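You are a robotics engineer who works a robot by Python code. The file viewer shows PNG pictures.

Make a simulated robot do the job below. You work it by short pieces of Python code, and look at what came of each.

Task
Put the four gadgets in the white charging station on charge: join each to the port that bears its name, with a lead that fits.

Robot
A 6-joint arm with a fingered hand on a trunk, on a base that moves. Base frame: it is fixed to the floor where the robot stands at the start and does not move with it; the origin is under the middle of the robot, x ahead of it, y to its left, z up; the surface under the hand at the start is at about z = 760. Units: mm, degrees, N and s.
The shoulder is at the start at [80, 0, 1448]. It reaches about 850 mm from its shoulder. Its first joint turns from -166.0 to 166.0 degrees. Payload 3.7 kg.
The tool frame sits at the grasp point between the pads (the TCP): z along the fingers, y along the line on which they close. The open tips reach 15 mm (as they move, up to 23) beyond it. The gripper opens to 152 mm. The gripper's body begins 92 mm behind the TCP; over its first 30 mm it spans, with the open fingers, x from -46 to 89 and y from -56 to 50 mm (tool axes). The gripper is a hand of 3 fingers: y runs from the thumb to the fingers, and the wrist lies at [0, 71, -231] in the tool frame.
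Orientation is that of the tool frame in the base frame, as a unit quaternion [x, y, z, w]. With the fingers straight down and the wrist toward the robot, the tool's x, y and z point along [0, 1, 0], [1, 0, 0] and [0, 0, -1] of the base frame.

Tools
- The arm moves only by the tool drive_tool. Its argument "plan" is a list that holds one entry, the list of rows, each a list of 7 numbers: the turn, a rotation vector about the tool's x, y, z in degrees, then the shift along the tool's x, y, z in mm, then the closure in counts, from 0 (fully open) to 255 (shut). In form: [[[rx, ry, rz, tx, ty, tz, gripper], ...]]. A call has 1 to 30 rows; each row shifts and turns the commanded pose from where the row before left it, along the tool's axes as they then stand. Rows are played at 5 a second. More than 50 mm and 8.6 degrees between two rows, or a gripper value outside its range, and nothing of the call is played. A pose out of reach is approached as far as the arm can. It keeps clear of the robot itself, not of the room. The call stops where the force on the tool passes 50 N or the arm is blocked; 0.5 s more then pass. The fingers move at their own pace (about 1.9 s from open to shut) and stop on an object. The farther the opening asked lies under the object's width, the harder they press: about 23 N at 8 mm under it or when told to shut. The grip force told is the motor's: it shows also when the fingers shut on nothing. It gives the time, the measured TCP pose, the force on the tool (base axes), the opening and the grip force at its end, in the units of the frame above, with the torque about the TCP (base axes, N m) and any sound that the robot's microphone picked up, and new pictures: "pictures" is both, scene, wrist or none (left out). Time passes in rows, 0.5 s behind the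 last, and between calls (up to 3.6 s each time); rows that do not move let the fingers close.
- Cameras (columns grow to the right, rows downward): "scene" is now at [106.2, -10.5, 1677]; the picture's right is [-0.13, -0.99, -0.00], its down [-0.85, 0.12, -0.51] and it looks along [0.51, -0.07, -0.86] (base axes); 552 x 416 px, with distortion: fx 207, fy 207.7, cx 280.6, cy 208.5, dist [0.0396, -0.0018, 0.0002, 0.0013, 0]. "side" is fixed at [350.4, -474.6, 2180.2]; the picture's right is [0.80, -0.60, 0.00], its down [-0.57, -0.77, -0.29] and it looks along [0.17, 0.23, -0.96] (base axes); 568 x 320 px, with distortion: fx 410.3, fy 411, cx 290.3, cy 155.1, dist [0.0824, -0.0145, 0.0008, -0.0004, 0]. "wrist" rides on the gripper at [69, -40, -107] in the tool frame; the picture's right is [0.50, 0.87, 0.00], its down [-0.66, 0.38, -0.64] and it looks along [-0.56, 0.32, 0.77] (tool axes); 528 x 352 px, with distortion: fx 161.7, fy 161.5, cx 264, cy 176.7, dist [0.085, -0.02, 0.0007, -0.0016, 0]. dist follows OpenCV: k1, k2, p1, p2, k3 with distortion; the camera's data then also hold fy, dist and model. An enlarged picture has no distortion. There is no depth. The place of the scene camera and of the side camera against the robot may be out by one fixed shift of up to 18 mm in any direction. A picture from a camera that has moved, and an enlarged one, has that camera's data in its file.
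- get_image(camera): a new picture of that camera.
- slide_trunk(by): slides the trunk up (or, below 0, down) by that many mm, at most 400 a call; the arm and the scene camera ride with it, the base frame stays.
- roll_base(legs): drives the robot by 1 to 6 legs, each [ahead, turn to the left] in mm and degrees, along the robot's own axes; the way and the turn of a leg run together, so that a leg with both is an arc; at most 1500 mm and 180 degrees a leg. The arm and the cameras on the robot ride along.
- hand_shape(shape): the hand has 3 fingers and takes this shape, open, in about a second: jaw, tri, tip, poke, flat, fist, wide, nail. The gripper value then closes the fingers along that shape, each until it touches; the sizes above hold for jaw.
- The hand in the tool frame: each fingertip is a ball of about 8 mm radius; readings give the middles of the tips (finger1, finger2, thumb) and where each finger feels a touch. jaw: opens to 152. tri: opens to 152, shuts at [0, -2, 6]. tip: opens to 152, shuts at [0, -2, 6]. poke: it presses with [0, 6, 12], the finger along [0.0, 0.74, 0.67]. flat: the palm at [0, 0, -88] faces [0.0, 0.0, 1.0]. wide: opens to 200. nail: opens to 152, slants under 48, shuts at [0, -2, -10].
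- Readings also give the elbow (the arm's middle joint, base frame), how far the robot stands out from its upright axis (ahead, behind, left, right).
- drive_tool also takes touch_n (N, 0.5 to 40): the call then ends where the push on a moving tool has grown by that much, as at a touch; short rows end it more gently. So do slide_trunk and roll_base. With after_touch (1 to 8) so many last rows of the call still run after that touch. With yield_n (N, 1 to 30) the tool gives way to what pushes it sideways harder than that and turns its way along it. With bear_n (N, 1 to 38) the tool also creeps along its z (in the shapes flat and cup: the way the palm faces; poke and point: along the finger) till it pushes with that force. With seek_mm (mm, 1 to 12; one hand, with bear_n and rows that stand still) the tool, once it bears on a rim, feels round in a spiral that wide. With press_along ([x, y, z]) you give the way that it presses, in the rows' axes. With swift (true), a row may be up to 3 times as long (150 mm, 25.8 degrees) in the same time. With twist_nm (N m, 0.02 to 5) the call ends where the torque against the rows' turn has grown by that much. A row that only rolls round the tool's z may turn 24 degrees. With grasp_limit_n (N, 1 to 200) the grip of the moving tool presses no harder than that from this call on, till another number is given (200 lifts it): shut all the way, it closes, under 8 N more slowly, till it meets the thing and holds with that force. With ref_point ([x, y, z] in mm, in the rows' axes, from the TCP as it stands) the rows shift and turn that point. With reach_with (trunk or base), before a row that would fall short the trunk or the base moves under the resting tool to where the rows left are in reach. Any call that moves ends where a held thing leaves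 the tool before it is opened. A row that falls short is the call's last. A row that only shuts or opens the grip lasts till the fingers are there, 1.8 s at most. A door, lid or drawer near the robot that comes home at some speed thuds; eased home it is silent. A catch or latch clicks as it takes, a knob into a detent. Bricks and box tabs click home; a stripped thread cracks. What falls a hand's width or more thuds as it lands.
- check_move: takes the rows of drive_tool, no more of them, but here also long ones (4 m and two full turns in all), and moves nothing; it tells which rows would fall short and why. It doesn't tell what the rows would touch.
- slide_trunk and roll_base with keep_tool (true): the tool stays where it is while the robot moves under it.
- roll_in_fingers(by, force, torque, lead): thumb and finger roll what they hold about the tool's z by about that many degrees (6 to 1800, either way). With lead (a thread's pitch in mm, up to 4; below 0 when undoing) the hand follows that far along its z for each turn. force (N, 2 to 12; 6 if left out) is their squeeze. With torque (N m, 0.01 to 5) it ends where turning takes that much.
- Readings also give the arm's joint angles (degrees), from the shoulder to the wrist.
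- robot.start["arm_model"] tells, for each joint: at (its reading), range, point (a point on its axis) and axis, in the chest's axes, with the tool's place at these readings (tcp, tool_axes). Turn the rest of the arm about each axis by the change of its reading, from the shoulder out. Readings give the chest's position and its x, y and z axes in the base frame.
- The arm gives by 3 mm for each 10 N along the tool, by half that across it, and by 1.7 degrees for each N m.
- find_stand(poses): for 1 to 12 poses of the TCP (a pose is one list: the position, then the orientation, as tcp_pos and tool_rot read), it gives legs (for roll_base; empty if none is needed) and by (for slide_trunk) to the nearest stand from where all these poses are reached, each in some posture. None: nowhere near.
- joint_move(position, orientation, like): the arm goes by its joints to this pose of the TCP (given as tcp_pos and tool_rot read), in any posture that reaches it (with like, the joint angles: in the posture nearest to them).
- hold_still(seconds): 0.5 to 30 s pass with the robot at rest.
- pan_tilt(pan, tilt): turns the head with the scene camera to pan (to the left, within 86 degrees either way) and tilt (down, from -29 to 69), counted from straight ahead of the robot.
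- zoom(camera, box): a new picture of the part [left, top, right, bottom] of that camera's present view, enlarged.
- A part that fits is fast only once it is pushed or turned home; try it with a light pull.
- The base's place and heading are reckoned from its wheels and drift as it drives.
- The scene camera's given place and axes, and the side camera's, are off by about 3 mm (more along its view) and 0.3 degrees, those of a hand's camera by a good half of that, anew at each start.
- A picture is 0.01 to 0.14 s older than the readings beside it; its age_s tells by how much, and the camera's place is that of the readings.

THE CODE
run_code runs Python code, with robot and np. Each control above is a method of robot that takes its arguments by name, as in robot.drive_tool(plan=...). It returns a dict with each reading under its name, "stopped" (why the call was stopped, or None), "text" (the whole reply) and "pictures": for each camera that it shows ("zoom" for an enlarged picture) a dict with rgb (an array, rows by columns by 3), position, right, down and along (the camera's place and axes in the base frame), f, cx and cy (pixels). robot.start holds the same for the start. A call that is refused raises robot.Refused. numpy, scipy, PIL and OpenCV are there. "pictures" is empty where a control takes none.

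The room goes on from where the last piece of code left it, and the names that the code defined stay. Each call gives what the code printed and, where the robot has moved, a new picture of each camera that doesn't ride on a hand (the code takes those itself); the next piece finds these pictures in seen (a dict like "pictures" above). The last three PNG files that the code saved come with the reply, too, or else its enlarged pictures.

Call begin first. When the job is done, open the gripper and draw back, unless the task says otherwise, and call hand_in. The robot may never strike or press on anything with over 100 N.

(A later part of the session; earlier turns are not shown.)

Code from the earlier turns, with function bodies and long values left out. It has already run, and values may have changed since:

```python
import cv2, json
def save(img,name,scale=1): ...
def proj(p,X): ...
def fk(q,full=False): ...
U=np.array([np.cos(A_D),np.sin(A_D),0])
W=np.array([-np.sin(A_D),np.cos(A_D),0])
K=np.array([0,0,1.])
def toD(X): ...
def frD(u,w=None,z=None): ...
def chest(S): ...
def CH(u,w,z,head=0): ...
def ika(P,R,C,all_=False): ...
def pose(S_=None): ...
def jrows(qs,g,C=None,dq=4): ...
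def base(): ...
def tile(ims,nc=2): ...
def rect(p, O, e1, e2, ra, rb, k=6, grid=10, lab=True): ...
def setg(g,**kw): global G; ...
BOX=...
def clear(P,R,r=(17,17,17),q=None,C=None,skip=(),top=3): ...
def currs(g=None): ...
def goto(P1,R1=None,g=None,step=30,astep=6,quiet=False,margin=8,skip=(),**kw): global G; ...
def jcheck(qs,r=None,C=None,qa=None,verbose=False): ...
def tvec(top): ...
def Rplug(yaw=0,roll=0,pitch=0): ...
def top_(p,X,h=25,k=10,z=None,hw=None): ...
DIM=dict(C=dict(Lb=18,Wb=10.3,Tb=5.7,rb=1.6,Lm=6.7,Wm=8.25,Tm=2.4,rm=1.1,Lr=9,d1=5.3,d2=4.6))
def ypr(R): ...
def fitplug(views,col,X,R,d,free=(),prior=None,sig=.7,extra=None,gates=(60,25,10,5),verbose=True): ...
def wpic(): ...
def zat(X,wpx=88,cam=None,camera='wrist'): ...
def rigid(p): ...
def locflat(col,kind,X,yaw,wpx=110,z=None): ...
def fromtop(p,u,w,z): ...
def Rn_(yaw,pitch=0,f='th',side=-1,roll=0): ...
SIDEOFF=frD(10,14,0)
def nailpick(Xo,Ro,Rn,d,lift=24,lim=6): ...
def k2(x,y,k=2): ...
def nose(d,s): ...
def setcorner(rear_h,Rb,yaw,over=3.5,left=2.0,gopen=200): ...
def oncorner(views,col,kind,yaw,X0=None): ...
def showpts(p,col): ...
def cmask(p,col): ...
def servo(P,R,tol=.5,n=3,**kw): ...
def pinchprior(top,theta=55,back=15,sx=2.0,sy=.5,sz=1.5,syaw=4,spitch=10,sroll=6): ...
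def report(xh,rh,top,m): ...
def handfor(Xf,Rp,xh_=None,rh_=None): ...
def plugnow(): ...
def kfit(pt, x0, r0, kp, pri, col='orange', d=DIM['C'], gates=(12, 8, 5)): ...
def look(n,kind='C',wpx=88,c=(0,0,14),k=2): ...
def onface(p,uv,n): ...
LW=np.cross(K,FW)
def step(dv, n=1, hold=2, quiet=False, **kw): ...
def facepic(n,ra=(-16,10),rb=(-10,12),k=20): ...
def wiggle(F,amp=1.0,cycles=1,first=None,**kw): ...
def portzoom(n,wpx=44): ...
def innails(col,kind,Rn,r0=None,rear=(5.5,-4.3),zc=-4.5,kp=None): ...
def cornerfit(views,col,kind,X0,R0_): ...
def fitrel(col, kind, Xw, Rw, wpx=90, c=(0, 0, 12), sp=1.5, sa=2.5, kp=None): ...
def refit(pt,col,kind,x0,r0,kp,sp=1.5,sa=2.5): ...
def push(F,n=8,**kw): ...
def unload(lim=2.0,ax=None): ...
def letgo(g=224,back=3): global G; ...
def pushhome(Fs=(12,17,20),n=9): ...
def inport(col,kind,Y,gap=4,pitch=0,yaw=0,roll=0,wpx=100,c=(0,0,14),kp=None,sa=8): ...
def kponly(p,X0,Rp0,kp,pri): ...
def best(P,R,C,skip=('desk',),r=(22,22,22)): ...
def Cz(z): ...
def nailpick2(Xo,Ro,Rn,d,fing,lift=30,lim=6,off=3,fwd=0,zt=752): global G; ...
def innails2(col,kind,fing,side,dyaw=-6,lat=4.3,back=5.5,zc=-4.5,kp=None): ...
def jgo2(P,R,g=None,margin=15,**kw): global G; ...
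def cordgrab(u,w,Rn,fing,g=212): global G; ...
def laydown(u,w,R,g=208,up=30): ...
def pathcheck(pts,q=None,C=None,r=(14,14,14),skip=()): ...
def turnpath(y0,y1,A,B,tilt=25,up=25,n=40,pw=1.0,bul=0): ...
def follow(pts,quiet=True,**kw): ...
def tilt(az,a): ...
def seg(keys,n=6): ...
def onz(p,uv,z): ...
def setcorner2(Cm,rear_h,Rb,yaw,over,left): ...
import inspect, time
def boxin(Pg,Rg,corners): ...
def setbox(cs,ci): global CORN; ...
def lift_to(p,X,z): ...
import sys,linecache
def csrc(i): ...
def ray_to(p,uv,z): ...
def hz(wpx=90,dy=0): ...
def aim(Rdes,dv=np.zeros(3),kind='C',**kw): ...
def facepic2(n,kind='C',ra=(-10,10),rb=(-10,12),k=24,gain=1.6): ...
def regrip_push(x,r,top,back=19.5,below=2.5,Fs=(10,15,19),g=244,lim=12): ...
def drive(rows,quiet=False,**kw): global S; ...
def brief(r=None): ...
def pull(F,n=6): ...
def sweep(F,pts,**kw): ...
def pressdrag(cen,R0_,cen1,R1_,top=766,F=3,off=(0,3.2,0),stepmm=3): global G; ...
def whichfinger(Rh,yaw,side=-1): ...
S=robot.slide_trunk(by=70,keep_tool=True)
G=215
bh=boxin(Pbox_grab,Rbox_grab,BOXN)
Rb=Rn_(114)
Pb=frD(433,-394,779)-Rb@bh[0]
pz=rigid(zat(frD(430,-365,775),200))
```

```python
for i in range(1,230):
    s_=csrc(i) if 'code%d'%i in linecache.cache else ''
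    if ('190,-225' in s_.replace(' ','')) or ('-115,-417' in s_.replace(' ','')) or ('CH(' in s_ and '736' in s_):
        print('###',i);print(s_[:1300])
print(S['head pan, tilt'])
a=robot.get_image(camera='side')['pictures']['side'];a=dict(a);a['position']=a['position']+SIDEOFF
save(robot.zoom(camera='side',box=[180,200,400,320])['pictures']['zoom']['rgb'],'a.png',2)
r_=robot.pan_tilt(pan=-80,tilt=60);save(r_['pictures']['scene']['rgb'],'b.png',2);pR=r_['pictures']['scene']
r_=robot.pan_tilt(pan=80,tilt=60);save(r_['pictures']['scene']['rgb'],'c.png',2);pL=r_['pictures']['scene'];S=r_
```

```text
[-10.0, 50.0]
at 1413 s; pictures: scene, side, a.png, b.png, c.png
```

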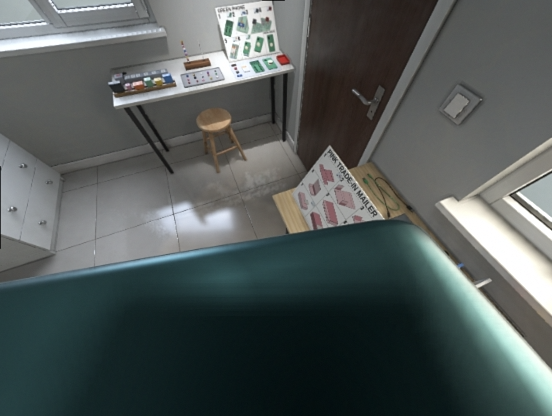

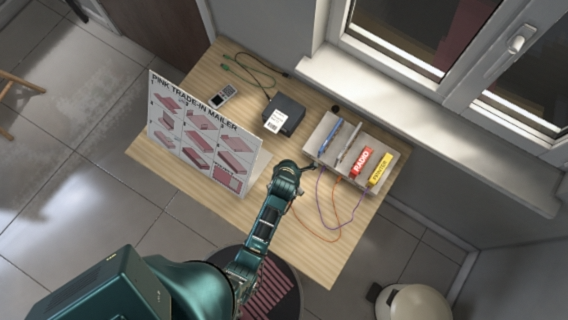

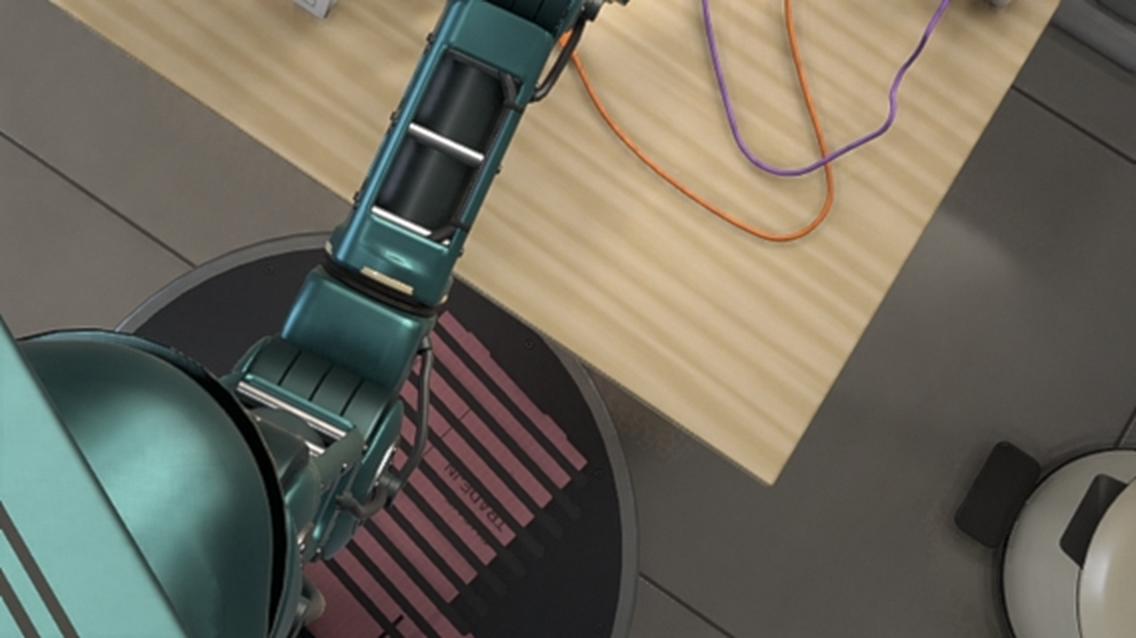

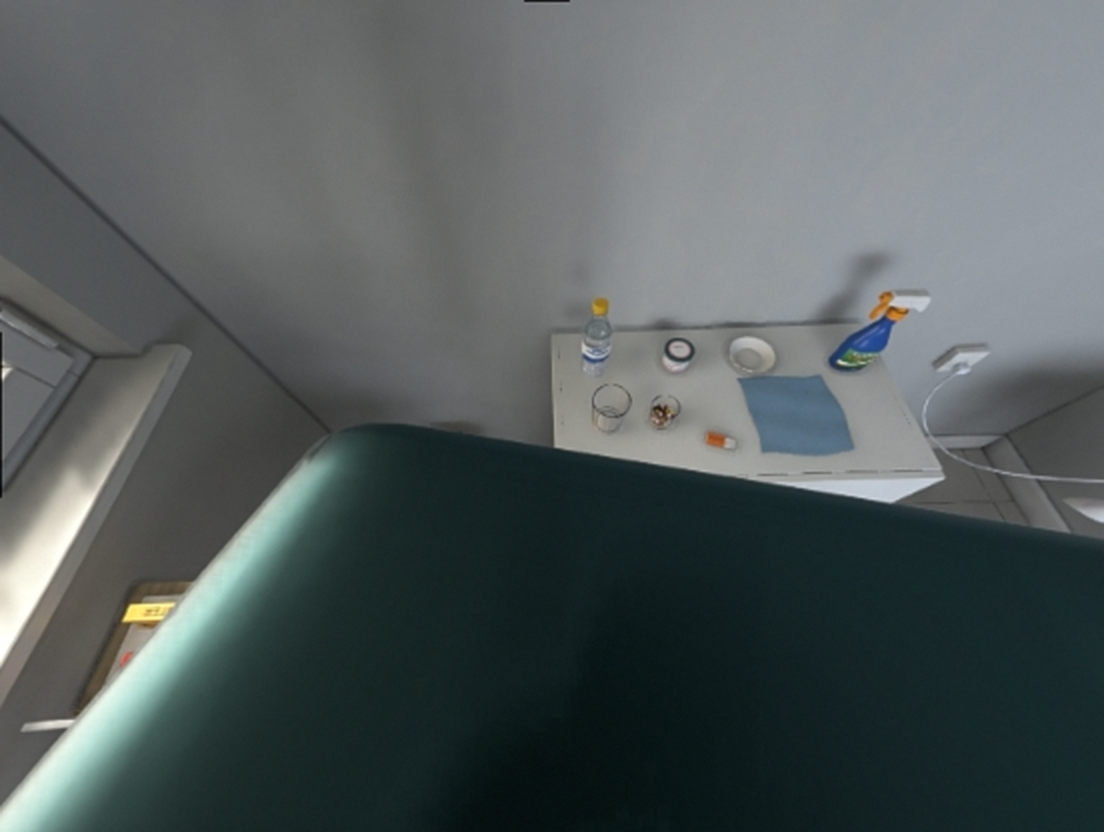

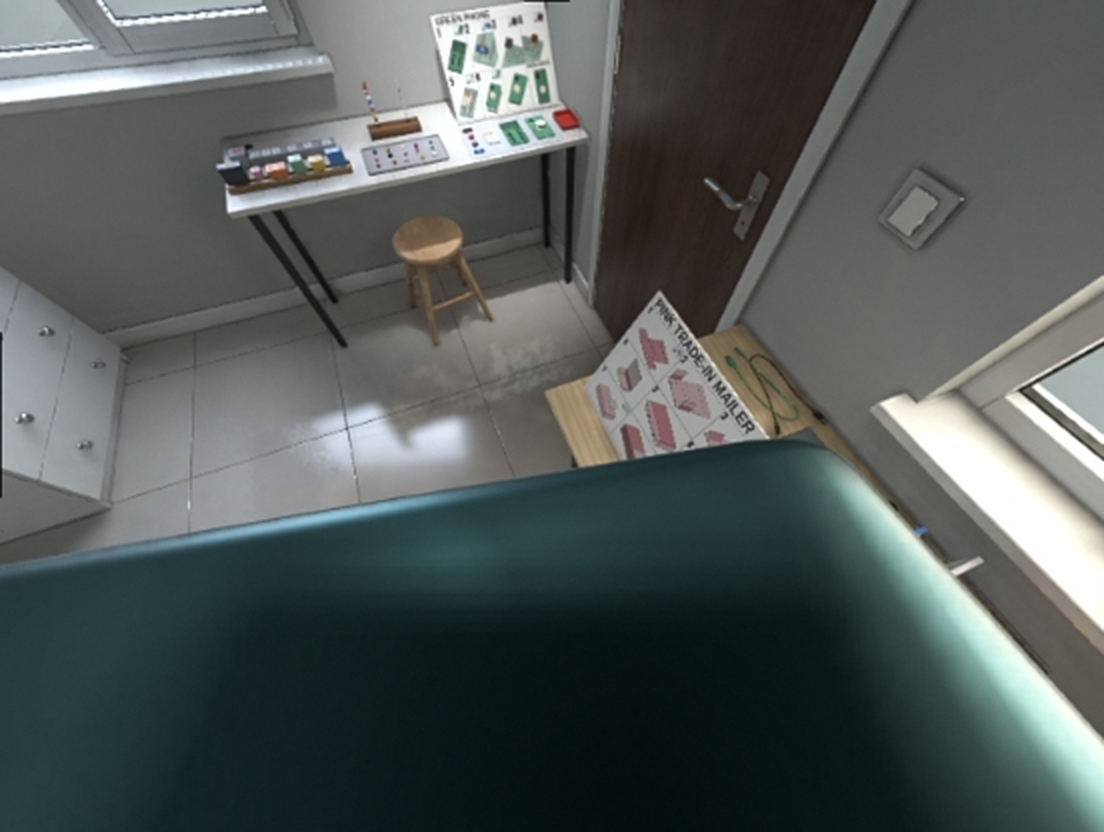

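```python
S=robot.pan_tilt(pan=0,tilt=50)
a=zat(frD(700,-40,762),130,camera='side');a=dict(a);a['position']=a['position']+SIDEOFF
save(rect(a,frD(0,0,762),-W,U,(-190,200),(520,830),2.8,20),'a.png')
save(a['rgb'],'b.png',2)
print([k for k in DIM], {k:DIM[k] for k in DIM if k!='C'})
```

```text
['C', 'P'] {'P': {'Lb': 19.2, 'Wb': 10.5, 'Tb': 6.3, 'rb': 1.1, 'Lm': 7.0, 'Wm': 8.25, 'Tm': 2.4, 'rm': 0.7, 'Lr': 9, 'd1': 5.55, 'd2': 4.7, 're': 0.5}}
at 1415 s; pictures: scene, side, a.png, b.png
```

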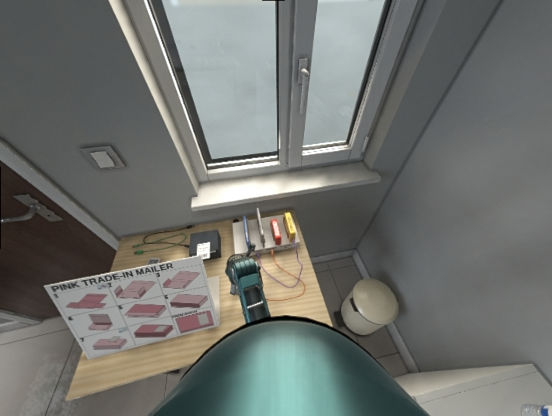

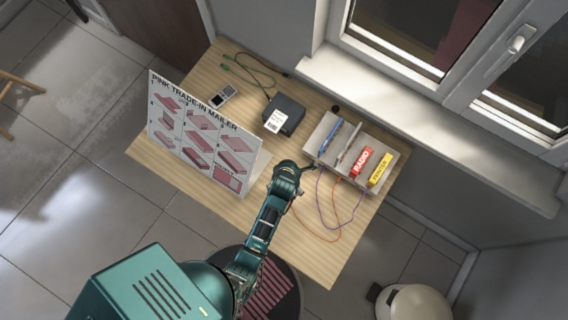

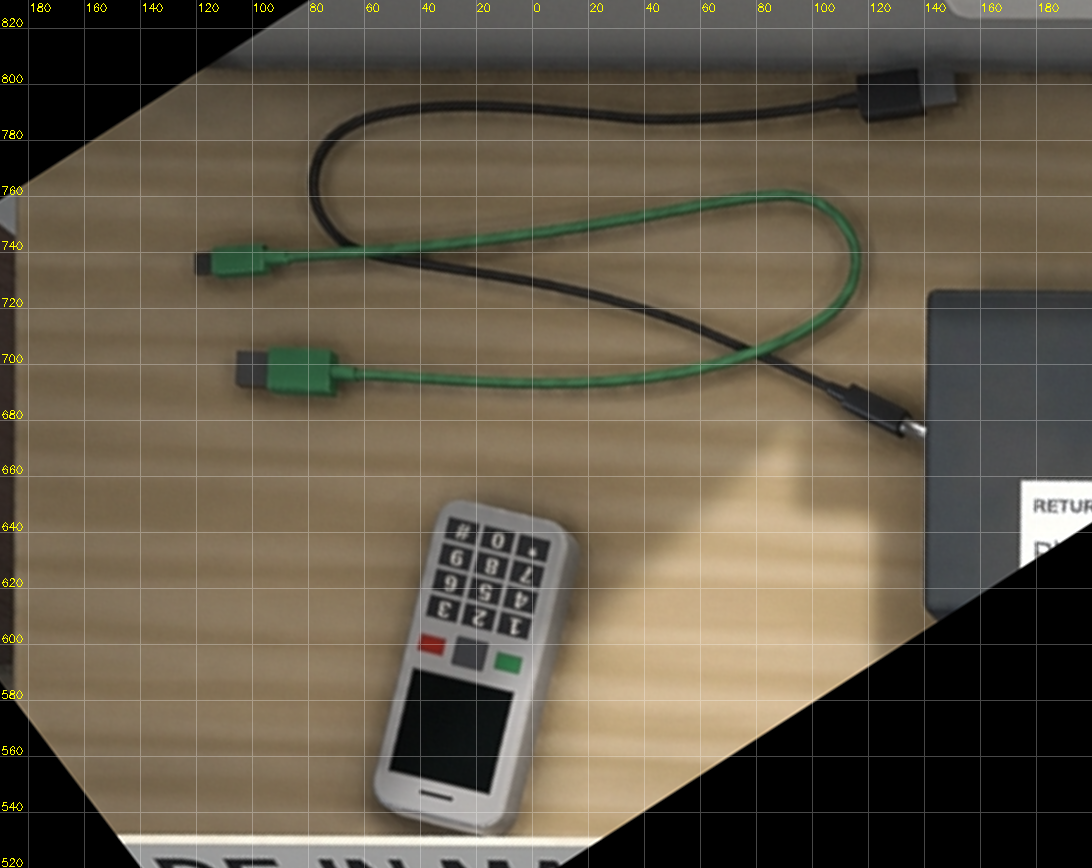

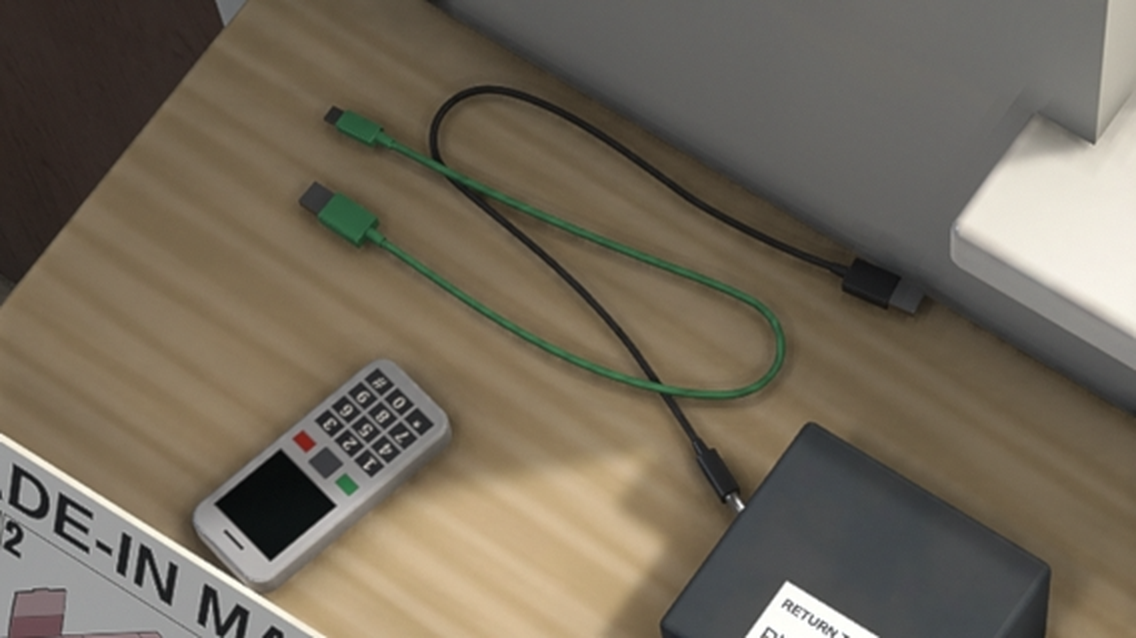

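```python
C=chest(S)
for q in ([45,-15,0,128,0,-108,-20],[0,-15,0,128,0,-90,150],[0,0,0,128,0,-100,150],[0,10,0,120,0,-95,150]):
    pp,RR,pts=fk(np.array(q,float),True);P_=C[0]+C[1]@pp;R_=C[1]@RR
    print(q,toD(P_).round(),toD(R_[:,2]).round(2),[toD(C[0]+C[1]@pts[i]).round().tolist() for i in (1,3,5)])
```

```text
[45, -15, 0, 128, 0, -108, -20] [ 268. -689.  914.] [ 0.55 -0.43 -0.71] [[70.0, -451.0, 1397.0], [40.0, -406.0, 1058.0], [181.0, -617.0, 1128.0]]
[0, -15, 0, 128, 0, -90, 150] [ 269. -538.  892.] [-0.27 -0.27 -0.92] [[70.0, -451.0, 1396.0], [16.0, -440.0, 1058.0], [266.0, -490.0, 1128.0]]
[0, 0, 0, 128, 0, -100, 150] [ 350. -555.  954.] [-0.19 -0.29 -0.94] [[70.0, -451.0, 1396.0], [104.0, -458.0, 1055.0], [328.0, -502.0, 1189.0]]
[0, 10, 0, 120, 0, -95, 150] [ 431. -571.  979.] [-0.08 -0.31 -0.95] [[70.0, -451.0, 1396.0], [162.0, -469.0, 1066.0], [381.0, -513.0, 1208.0]]
at 1415 s; pictures: none, as the robot has not moved
```

```python
goto(frD(420,-450,930),Rn_(125),step=30,quiet=True)
S=robot.hand_shape(shape='nail');G=0;setg(205,grasp_limit_n=200)
S=robot.slide_trunk(by=70)
def jmove(q,margin=15):
    c=jcheck([q]);print('clearance',c)
    if c[0]<margin: raise Exception('too near')
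    rows,path=jrows([q],G);drive(rows)
QD=[0,10,0,128,0,-65,120]
jmove(QD);P,R=pose();print(toD(P),toD(S['elbow']))
def goto_base(u,w,head=None,back=False):
    global S
    x,y,h=S['robot x, y, heading'];b=toD([x,y,0]);h-=20.3
    d=np.array([u,w])-b[:2];L=np.linalg.norm(d);a=np.degrees(np.arctan2(d[1],d[0]))
    if back: a+=180;L=-L
    t=float((a-h+180)%360-180)
    legs=([[0,t]] if abs(t)>.7 else [])+[[float(L),0]]
    S=robot.roll_base(legs=legs);print(S['stopped'],S.get('heard'));base()
    if head is not None and not S['stopped']:
        t=float((head-(S['robot x, y, heading'][2]-20.3)+180)%360-180)
        if abs(t)>.7: S=robot.roll_base(legs=[[0,t]]);print(S['stopped'],S.get('heard'));base()
if toD(P)[2]>1130 and toD(S['elbow'])[2]>1100: goto_base(20,-225,0)
```

```text
clearance (136.3, 'reader', 'th')
t1425  | D [ 539.1 -626.3 1197.9] F [-0.  -1.5 -0.7] T [-0.04  0.01  0.02] grip 30.1 0.1 q [ -0.  10.   0. 128.  -0. -66. 120.] 
[ 539.09 -626.33 1197.9 ] [ 162.72 -469.51 1133.5 ]
None None
base D [  34. -221.] head D 78.4 chest [  34. -218. 1463.] out [613.0, 268.0, 304.0, 304.0]
None None
base D [  33. -220.] head D 2.0 chest [  33. -222. 1465.] out [610.0, 268.0, 304.0, 304.0]
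at 1435 s; pictures: scene, side
```

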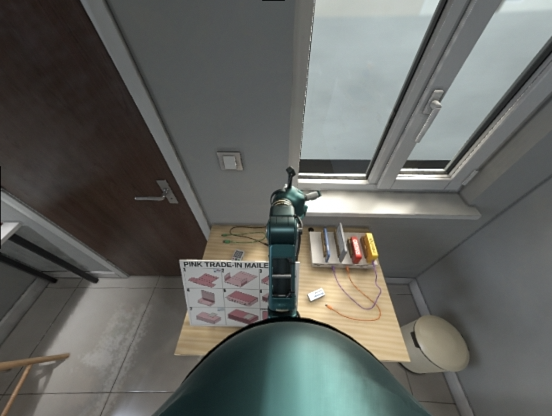

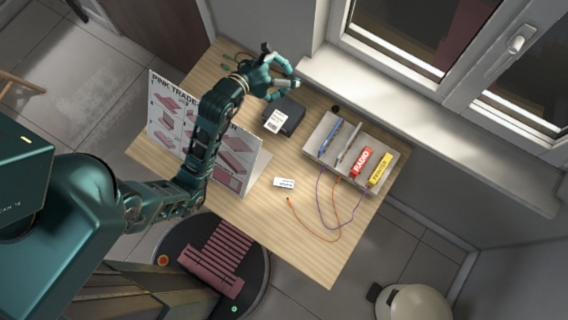

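```python
SHAPE='nail'
BOX['lp']=([560,-290,760],[700,-152,838])
for bu in (170,190,205):
  for z in (1330,1365,1400):
    C=CH(bu,-215,z,2)
    o=[]
    for nm,P_,R_ in (('gC',frD(733,105,757),Rn_(96)),('gA',frD(694,83,757),Rn_(96)),('bar',frD(688,-112,757),Rn_(125)),('bar2',frD(688,-112,757),Rn_(65))):
        ss=[(round(m_),int(q[3]),int(q[6]),clear(P_,R_,(24,)*3,q,C,('desk',))[0]) for q,m_ in ika(P_,R_,C) if abs(q[0])<100]
        o.append((nm,ss))
    print(bu,z,o)
SHAPE=None
```

```text
170 1330 [('gC', []), ('gA', [(36, 46, -135, (-29.4, 'sign', 'arm')), (7, 46, 44, (-29.4, 'sign', 'arm'))]), ('bar', [(23, 77, 148, (-37.9, 'sign', 'arm'))]), ('bar2', [(43, 74, -129, (-37.9, 'sign', 'arm'))])]
170 1365 [('gC', []), ('gA', [(23, 24, -124, (14.5, 'mobile', 'f1')), (20, 24, 55, (14.5, 'mobile', 'f1')), (0, 2, -106, (14.5, 'mobile', 'f1')), (0, 2, 73, (14.5, 'mobile', 'f1'))]), ('bar', [(27, 68, 145, (-46.6, 'sign', 'arm')), (5, 68, -34, (-46.6, 'sign', 'arm'))]), ('bar2', [(48, 65, -124, (-45.3, 'sign', 'arm'))])]
170 1400 [('gC', []), ('gA', []), ('bar', [(32, 57, 139, (-25.4, 'sign', 'arm')), (9, 57, -40, (-25.4, 'sign', 'arm'))]), ('bar2', [(51, 53, -117, (-20.2, 'sign', 'arm')), (6, 53, 62, (-20.2, 'sign', 'arm'))])]
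190 1330 [('gC', [(18, 19, -124, (-8.8, 'wall', 'th')), (18, 19, 55, (-8.8, 'wall', 'th')), (5, 7, -117, (-8.8, 'wall', 'th')), (5, 7, 62, (-8.8, 'wall', 'th'))]), ('gA', [(36, 53, -136, (-42.0, 'sign', 'arm')), (3, 53, 43, (-42.0, 'sign', 'arm'))]), ('bar', [(22, 83, 149, (-35.7, 'sign', 'arm'))]), ('bar2', [(43, 80, -129, (-34.9, 'sign', 'arm'))])]
190 1365 [('gC', []), ('gA', [(37, 39, -128, (-0.6, 'sign', 'arm')), (13, 39, 51, (-0.5, 'sign', 'arm'))]), ('bar', [(26, 74, 146, (-44.9, 'sign', 'arm')), (4, 74, -33, (-44.9, 'sign', 'arm'))]), ('bar2', [(47, 70, -124, (-44.0, 'sign', 'arm'))])]
190 1400 [('gC', []), ('gA', []), ('bar', [(30, 63, 141, (-31.9, 'sign', 'arm')), (8, 63, -38, (-31.9, 'sign', 'arm'))]), ('bar2', [(54, 59, -118, (-27.1, 'sign', 'arm')), (3, 59, 61, (-27.1, 'sign', 'arm'))])]
205 1330 [('gC', [(33, 34, -130, (-8.8, 'wall', 'th')), (11, 34, 49, (-8.8, 'wall', 'th'))]), ('gA', [(36, 58, -136, (-47.6, 'sign', 'arm')), (1, 58, 43, (-47.6, 'sign', 'arm'))]), ('bar', [(21, 86, 150, (-34.3, 'sign', 'arm'))]), ('bar2', [(43, 83, -129, (-36.2, 'sign', 'arm'))])]
205 1365 [('gC', []), ('gA', [(42, 46, -129, (-11.3, 'sign', 'arm')), (10, 46, 50, (-11.3, 'sign', 'arm'))]), ('bar', [(25, 78, 147, (-43.7, 'sign', 'arm')), (3, 78, -32, (-43.7, 'sign', 'arm'))]), ('bar2', [(48, 74, -124, (-42.1, 'sign', 'arm'))])]
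205 1400 [('gC', []), ('gA', [(17, 18, -112, (14.5, 'mobile', 'f1')), (17, 18, 67, (14.5, 'mobile', 'f1')), (6, 8, -102, (14.5, 'mobile', 'f1')), (6, 8, 77, (14.5, 'mobile', 'f1'))]), ('bar', [(29, 67, 143, (-35.5, 'sign', 'arm')), (7, 67, -36, (-35.5, 'sign', 'arm'))]), ('bar2', [(53, 64, -118, (-30.9, 'sign', 'arm')), (2, 64, 61, (-30.8, 'sign', 'arm'))])]
at 1435 s; pictures: none, as the robot has not moved
```

```python
SHAPE='nail'
BOX['wall']=([804,-1300,0],[900,600,2500])
def scan(P_,yaws,r=(24,)*3,bus=range(90,211,20),zs=range(1330,1480,24),bw=-215,top=4):
    o=[]
    for yaw in yaws:
        R_=Rn_(yaw)
        for bu in bus:
            for z in zs:
                C=CH(bu,bw,z,2)
                for q,m_ in ika(P_,R_,C):
                    if abs(q[0])<100 and q[5]<0 and q[3]>14:
                        c=clear(P_,R_,r,q,C,('desk',))[0];o.append((round(min(m_,c[0]),1),yaw,bu,z,round(m_),c,q.round().astype(int).tolist()))
    o.sort(key=lambda x:-x[0])
    for x in o[:top]: print(x)
    return o
print('gC');oC=scan(frD(733,105,757),(36,96,156,216))
print('gA');oA=scan(frD(694,83,757),(36,96,156),r=(28,)*3)
print('bar');oB=scan(frD(688,-112,757),(5,65,125,185),top=6)
SHAPE=None
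```

```text
gC
(-4.8, 96, 190, 1330, 18, (-4.8, 'wall', 'th'), [-36, 47, 0, 20, -35, -37, -125])
(-11.1, 96, 210, 1330, 36, (-11.1, 'sign', 'arm'), [-38, 38, 0, 38, -30, -45, -131])
(-33.1, 156, 210, 1330, 36, (-33.1, 'wall', 'cam'), [-29, 38, 0, 38, 31, -46, 130])
gA
(13.6, 96, 190, 1378, 29, (13.6, 'mobile', 'f1'), [-37, 36, 0, 31, -36, -37, -124])
(13.6, 96, 210, 1402, 21, (13.6, 'mobile', 'f1'), [-39, 37, 0, 23, -43, -33, -114])
(5.9, 156, 170, 1354, 29, (5.9, 'wall', 'cam'), [-27, 39, 0, 31, 35, -42, 122])
(5.9, 156, 190, 1378, 27, (5.9, 'wall', 'cam'), [-28, 37, 0, 29, 38, -38, 120])
bar
(-8.6, 65, 110, 1378, 31, (-8.6, 'lp', 'f1'), [-15, 35, 0, 33, -39, -43, -115])
(-8.6, 65, 130, 1402, 29, (-8.6, 'lp', 'f1'), [-15, 33, 0, 31, -42, -40, -110])
(-8.6, 65, 150, 1402, 42, (-8.6, 'lp', 'f1'), [-16, 26, 0, 44, -38, -45, -115])
(-8.6, 65, 150, 1426, 24, (-8.6, 'lp', 'f1'), [-16, 32, 0, 26, -48, -37, -103])
(-8.6, 65, 170, 1426, 38, (-8.6, 'lp', 'f1'), [-17, 25, 0, 40, -42, -42, -110])
(-8.6, 65, 190, 1426, 47, (-8.6, 'lp', 'f1'), [-18, 19, 0, 49, -40, -45, -112])
at 1435 s; pictures: none, as the robot has not moved
```

```python
BOX['lp']=([560,-290,760],[700,-161,838])
jmove([-45,10,0,128,0,-65,120]);P,R=pose();print(toD(P),S['stands out'])
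S=robot.roll_base(legs=[[155,0]]);print(S['stopped'],S.get('heard'));base()
for via in ([[-42,25,0,110,-10,-70,0],[-38,38,0,60,-30,-55,-110]],):
    print(jcheck(via+[[-37,36,0,31,-36,-37,-124]]))
    for q in via+[[-37,36,0,31,-36,-37,-124]]:
        C=chest(S);pp,RR=fk(np.array(q,float));print(toD(C[0]+C[1]@pp).round(),jcheck([q],qa=q))
```

```text
clearance (123.2, 'sign', 'f2')
t1438  | D [ 508.5   83.7 1194.5] F [-0.  -0.3  0.5] T [ 0.    0.01 -0.02] grip 30.1 0.1 q [-45.  10.   0. 128.  -1. -65. 120.] 
[ 508.51   83.68 1194.5 ] [505.0, 268.0, 365.0, 304.0]
None None
base D [ 192. -220.] head D 2.0 chest [ 186. -216. 1465.] out [501.0, 268.0, 365.0, 304.0]
(-26.1, 'wall', 'th')
[ 737.  199. 1326.] (51.6, 'wall', 'f2')
[ 766.  175. 1020.] (-26.1, 'wall', 'th')
[694.  81. 847.] (35.1, 'wall', 'th')
at 1440 s; pictures: scene, side
```

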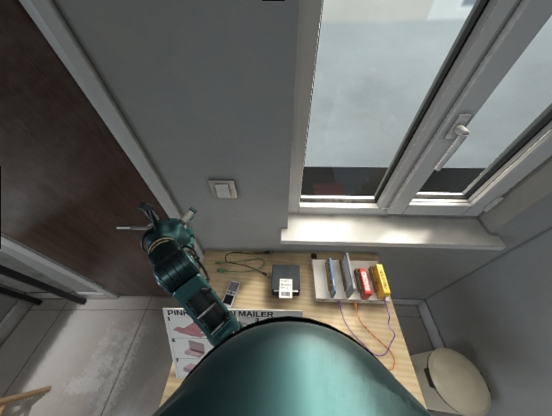

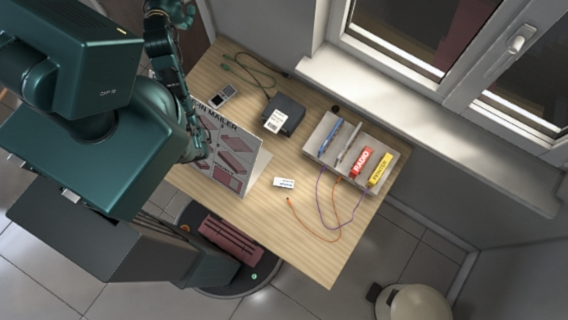

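```python
ps=robot.get_image(camera='scene')['pictures']['scene']
def onplane(p,uv,X0,n):
    X=onz(p,np.array(uv,float),p['position'][2]-100);d=X-p['position'];return p['position']+d*((X0-p['position'])@n)/(d@n)
print([toD(onplane(ps,uv,frD(800,0,0),U)).round() for uv in ((209,180),(237,198))])
print('box',toD(onz(ps,np.array([285,265.]),838)).round())
BOX['switch']=([785,20,1020],[805,200,1180])
rng=np.random.default_rng(0)
def plan(q1,need=35,tries=300,qa=None,r=None,verbose=True):
    qa=np.array(S['joint angles'],float) if qa is None else np.array(qa,float);q1=np.array(q1,float)
    LIM=np.array([[-160,160],[-40,90],[0,0],[10,135],[-160,160],[-108,48],[-168,168]])
    cend=min(jcheck([q1],qa=q1,r=r)[0],jcheck([qa],qa=qa,r=r)[0]);need=min(need,cend-3)
    bst=(jcheck([q1],qa=qa,r=r),[])
    for i in range(tries):
        if bst[0][0]>=need: break
        if bst[1] and rng.random()<.6:
            vs=[np.clip(v+rng.normal(size=7)*[4,5,0,7,12,10,15],*LIM.T) for v in bst[1]]
        else:
            vs=[np.clip(qa+t*(q1-qa)+rng.normal(size=7)*[8,10,0,15,20,20,40],*LIM.T) for t in (.35,.7)]
        c=jcheck(vs+[q1],qa=qa,r=r)
        if c[0]>bst[0][0]: bst=(c,vs)
    if verbose: print('plan',bst[0],[v.round().astype(int).tolist() for v in bst[1]],'need',need,'tries',i)
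    return bst[1]+[q1],bst[0][0]
Pt,Rt=frD(694,83,845),Rn_(96)
ss=[(q,m_) for q,m_ in ika(Pt,Rt,chest(S)) if abs(q[0])<100 and q[5]<0];print(ss)
t0=time.time();qs,c=plan(ss[0][0]);print(time.time()-t0)
```

```text
[array([ 800.,   37., 1250.]), array([ 800.,  -41., 1168.])]
box [ 708. -219.  838.]
[(array([ -37.01,   37.97,    0.  ,   26.76,  -36.92,  -35.56, -122.02]), np.float64(24.76397181109015))]
plan (34.8, 'wall', 'th') [[-51, 11, 0, 102, 17, -21, 36], [-33, 23, 0, 62, -19, -55, -76]] need 31.799999999999997 tries 4
0.9382398128509521
at 1440 s; pictures: none, as the robot has not moved
```

```python
BOX['switch']=([780,-55,1155],[805,50,1265])
def jgo3(P,R,need=35,q=None,margin=12,**kw):
    ss=[(q_,m_) for q_,m_ in ika(P,R,chest(S)) if abs(q_[0])<120]
    if not ss: raise Exception('no ik')
    q1=max(ss,key=lambda s:s[1]+(20 if s[0][5]<0 else 0))[0] if q is None else min(ss,key=lambda s:np.abs(s[0]-np.array(q)).sum())[0]
    qs,c=plan(q1,need)
    if c<margin: raise Exception('no clear path')
    rows,path=jrows(qs,G);drive(rows,True,**kw)
    if S['stopped']: raise Exception('stopped')
    goto(P,R,margin=-99)
jgo3(Pt,Rt)
p=wpic();save(p['rgb'],'a.png',2)
pa=zat(frD(697,88,764),70);save(pa['rgb'],'b.png',2)
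pc=zat(frD(736,108,763),50);save(pc['rgb'],'c.png',2)
```

```text
plan (34.8, 'wall', 'th') [[-46, 25, 0, 114, -6, -64, -42], [-50, 40, 0, 53, 7, -70, -73]] need 31.799999999999997 tries 10
t1456  | D [694.2  82.9 845.9] F [-0.1 -0.6  0.5] T [ 0.01 -0.01  0.01] grip 30.1 0.1 q [ -38.   36.    0.   33.  -35.  -39. -124.]
at 1456 s; pictures: scene, side, a.png, b.png, c.png
```

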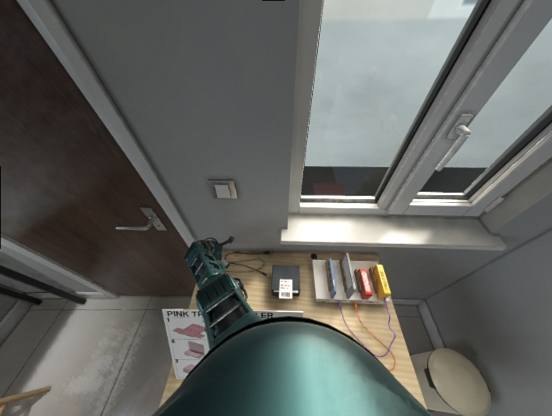

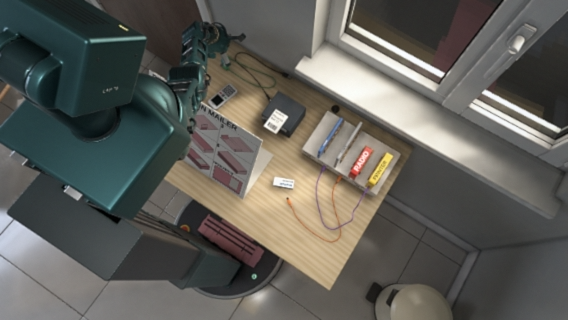

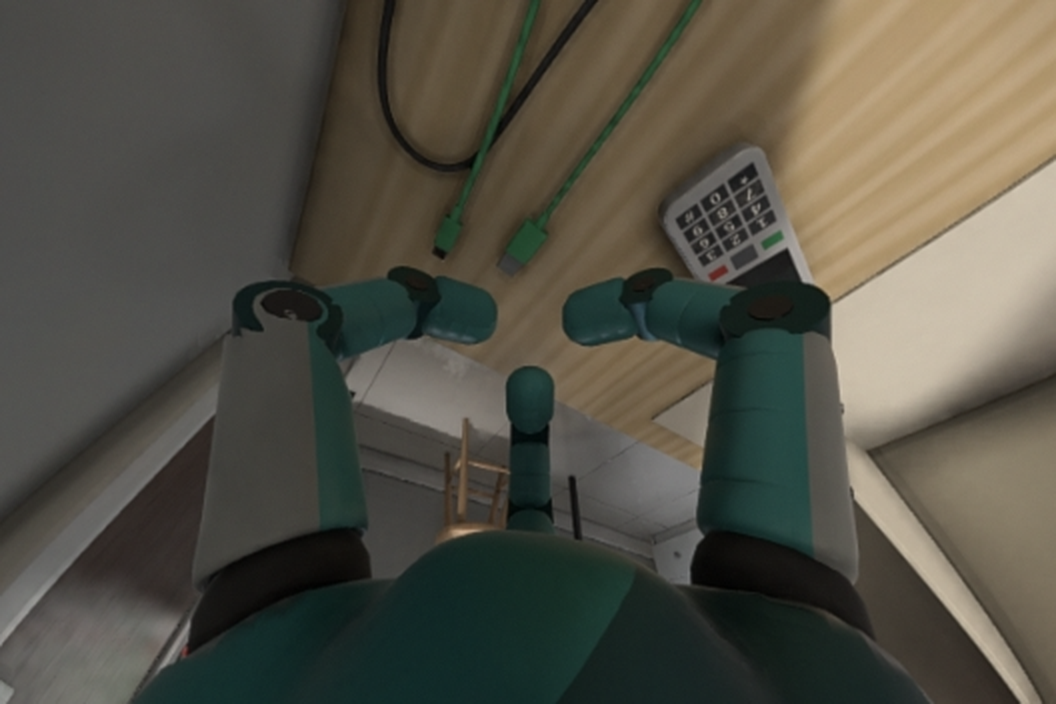

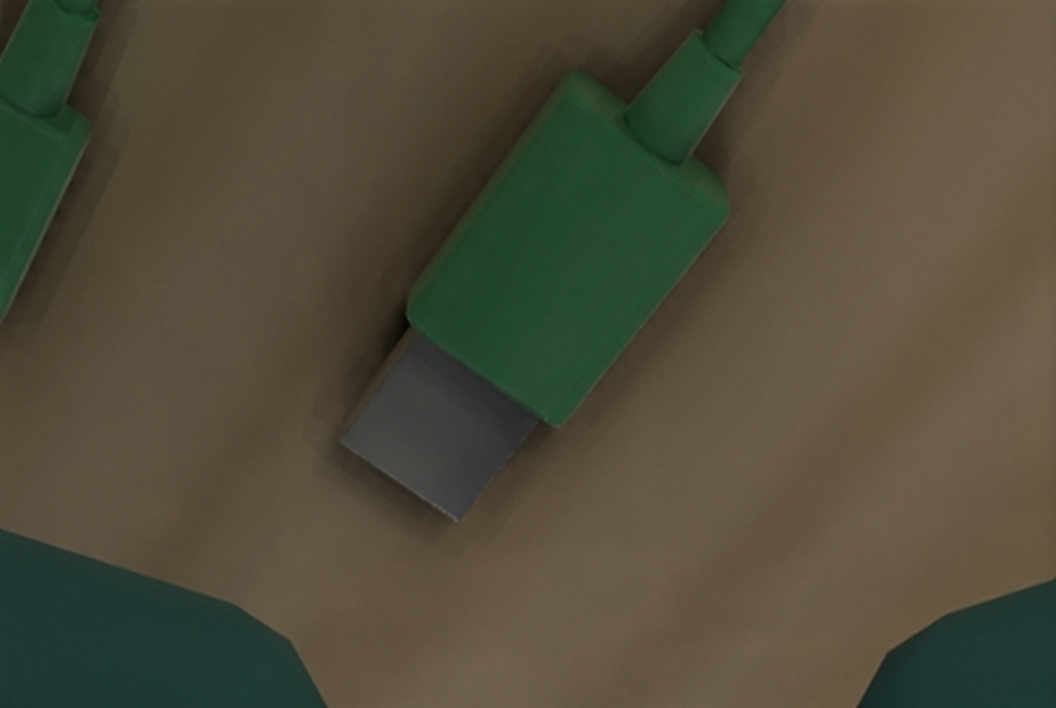

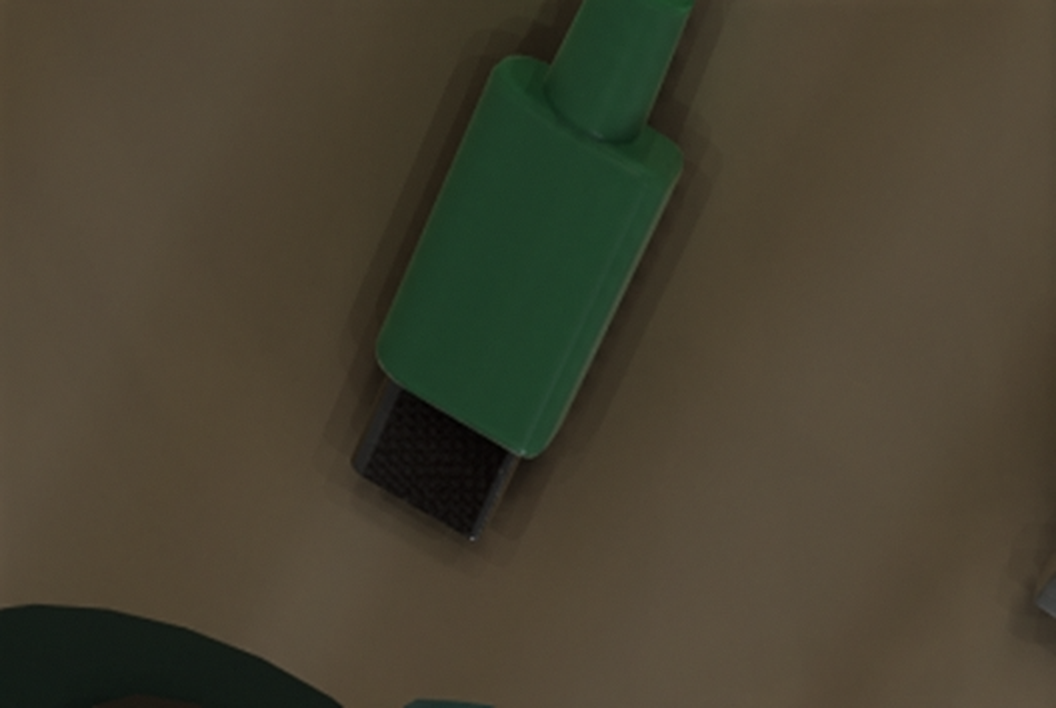

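```python
pa=rigid(pa);pc=rigid(pc)
save(np.clip(top_(pa,frD(697,88,768),28,14,z=768)*1.7,0,255),'a.png');save(np.clip(top_(pc,frD(736,108,766),20,18,z=765)*1.9,0,255),'b.png')
```

```text
at 1456 s; pictures: a.png, b.png
```

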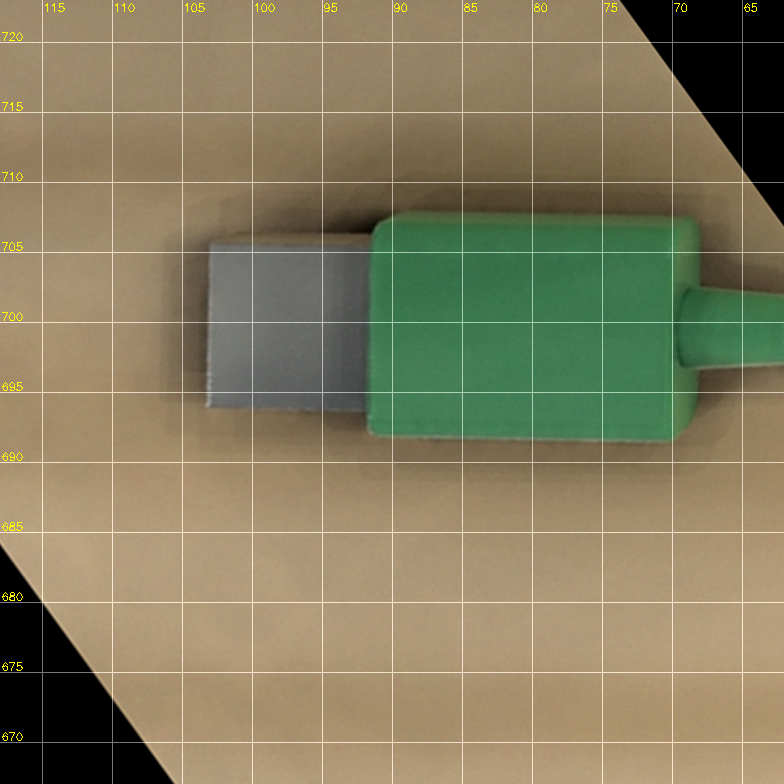

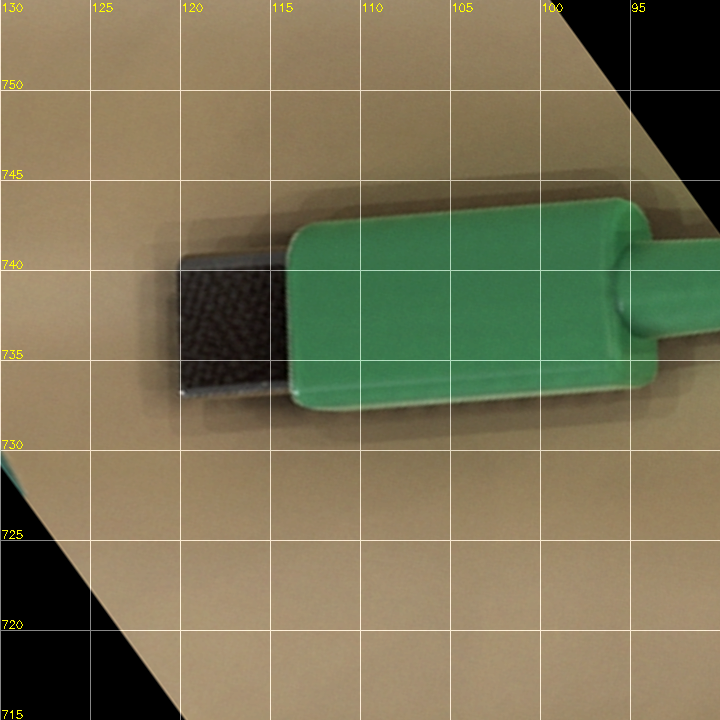

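```python
DIM['A']=dA={'Lb':22,'Wb':15.6,'Tb':7.8,'rb':1.5,'Lm':12.5,'Wm':12,'Tm':4.5,'rm':.3,'Lr':9,'d1':5.7,'d2':4.7,'re':.7}
setg(196)
S=robot.slide_trunk(by=-48);brief();print(S['chest position'],S['fingertips'],clear(*pose(),currs(),np.array(S['joint angles'])))
p2=rigid(zat(frD(699,82,764),110))
m_,occ=cmask(p2,'green');save(tile([p2['rgb'],np.dstack([m_*255,occ*255,0*m_])]),'a.png')
hsv=cv2.cvtColor(p2['rgb'],cv2.COLOR_RGB2HSV);uv=proj(p2,frD(699,80,768)).astype(int);print(hsv[uv[1],uv[0]],hsv[330,60],hsv[330,470])
```

```text
t1458  | D [693.8  82.6 797.8] F [0.4 1.  0.6] T [-0.02  0.02 -0.02] grip 33.9 0.1 q [ -38.   36.    0.   33.  -35.  -38. -124.] 
[254.4, -138.2, 1416.9] [[21.5, 13.2, -10.5], [-22.1, 12.9, -10.1], [0.2, -25.6, -9.4]] [(33.6, 'mobile', 'f1'), (33.6, 'wall', 'th'), (39.8, 'desk', 'f1')]
[ 68 123  81] [19 80 93] [ 17  84 122]
at 1458 s; pictures: scene, side, a.png
```

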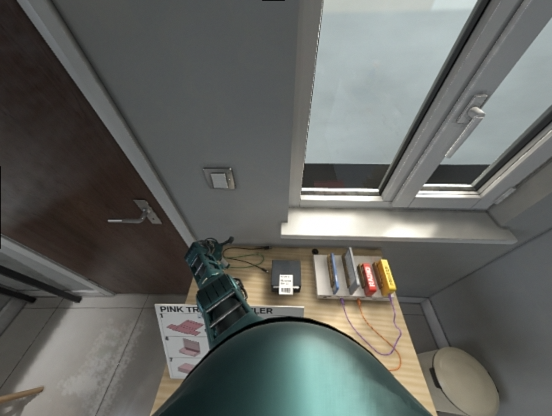

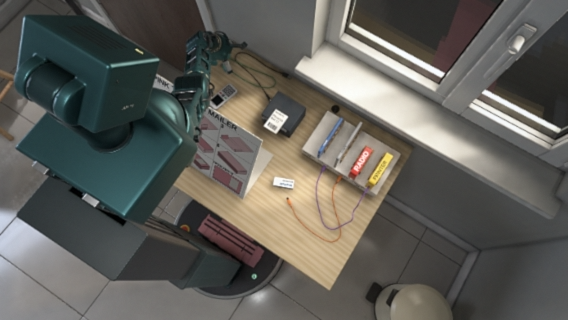

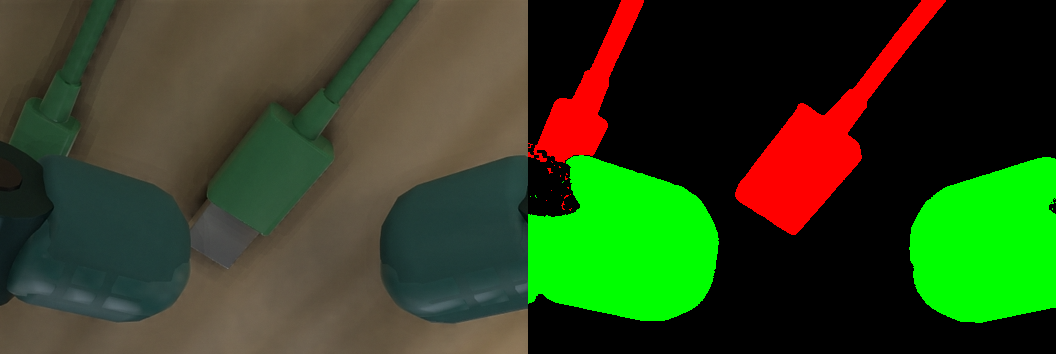

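```python
Xo,Ro,d_,off=fitplug([pa,p2],'green',frD(699.5,91.5,764),Rplug(89),dA,free=('Lb','Wb','Tb'),prior=lambda X,R:np.array([(X[2]-764)/.5,ypr(R)[1]/.5,ypr(R)[2]/.5]),sig=.8)
Xo,Ro,im=locflat('green','A',Xo,ypr(Ro)[0]);save(im,'a.png')
S=robot.slide_trunk(by=-18);brief()
Rn=Rn_(93)
P_=Xo-11*Ro[:,0]-4.5*(Rn@tvec('th'));P_[2]=757
print([(q.round(),round(m_),clear(P_,Rn,currs(),q,chest(S),('desk',))) for q,m_ in ika(P_,Rn,chest(S)) if q[5]<0])
```

```text
fit D [699.2  92.7 763.9] ypr [89.2  0.   0. ] n [250, 187] cost 5.0 sd [0.62 0.71 0.5  0.49 0.49 0.28] {'Lb': np.float64(22.56), 'Wb': np.float64(14.89), 'Tb': np.float64(7.35)} off mm [[0.3, 0.0], [-0.3, -0.1]]
fit D [699.3  92.4 763.7] ypr [89.4  0.2  0.1] n [187] cost 10.4 sd [0.22 0.16 0.29 0.5  0.69 0.56] {} off mm [[-0.0, -0.0]]
t1459  | D [692.7  83.9 779.4] F [-0.1 -0.2 -0.4] T [-0.02  0.01 -0.01] grip 33.9 0.0 q [ -38.   36.    0.   32.  -35.  -38. -124.] 
[]
at 1459 s; pictures: scene, side, a.png
```

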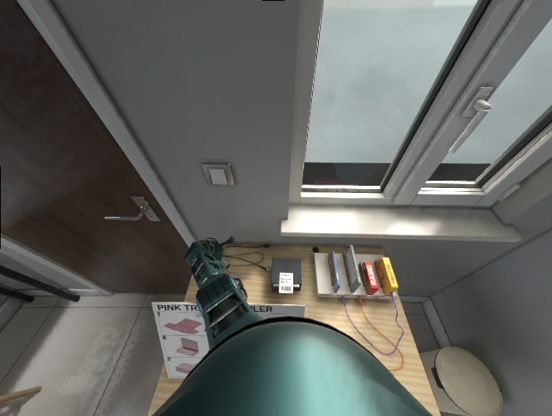

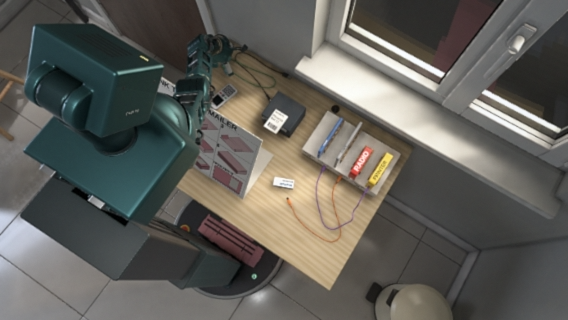

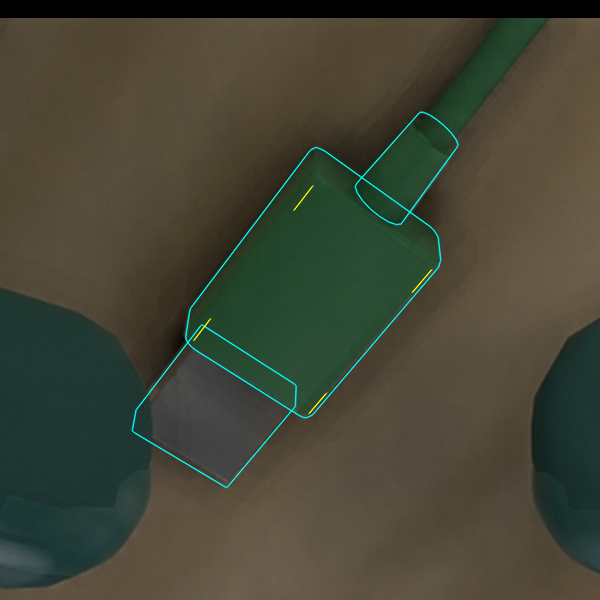

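```python
dA.update(Lb=22.5,Wb=15.1,Tb=7.5,Lm=12.0)
P_[2]=786;goto(P_,Rn,step=5,quiet=True)
S=robot.slide_trunk(by=-21);brief();print(S['chest position'])
P_[2]=755;print([(q.round(),round(m_),clear(P_,Rn,currs(),q,chest(S),('desk',))) for q,m_ in ika(P_,Rn,chest(S)) if q[5]<0])
print(clear(*pose(),currs(),np.array(S['joint angles']),skip=('desk',)))
save(hz(130)['rgb'],'a.png',2)
```

```text
t1460  | D [695.4  80.8 764.5] F [-0.2  0.3 -0.8] T [0.   0.   0.01] grip 33.9 0.2 q [ -38.   35.    0.   34.  -35.  -41. -122.] 
[254.4, -138.0, 1379.8]
[(array([ -38.,   39.,    0.,   23.,  -41.,  -36., -115.]), 21, [(11.6, 'mobile', 'f1'), (28.2, 'sign', 'arm'), (32.4, 'wall', 'th')]), (array([ -38.,   48.,    0.,    4.,  -54.,  -28., -100.]), 2, [(11.6, 'mobile', 'f1'), (32.4, 'wall', 'th'), (58.2, 'sign', 'arm')]), (array([142., -59.,   0.,  23.,  95., -23., -66.]), 7, [(11.6, 'mobile', 'f1'), (32.4, 'wall', 'th'), (58.1, 'sign', 'arm')]), (array([142., -51.,   0.,   4., 119., -26., -92.]), 2, [(11.6, 'mobile', 'f1'), (28.1, 'sign', 'arm'), (32.4, 'wall', 'th')])]
[(15.3, 'mobile', 'f1'), (17.0, 'sign', 'arm'), (31.7, 'wall', 'th')]
at 1460 s; pictures: scene, side, a.png
```

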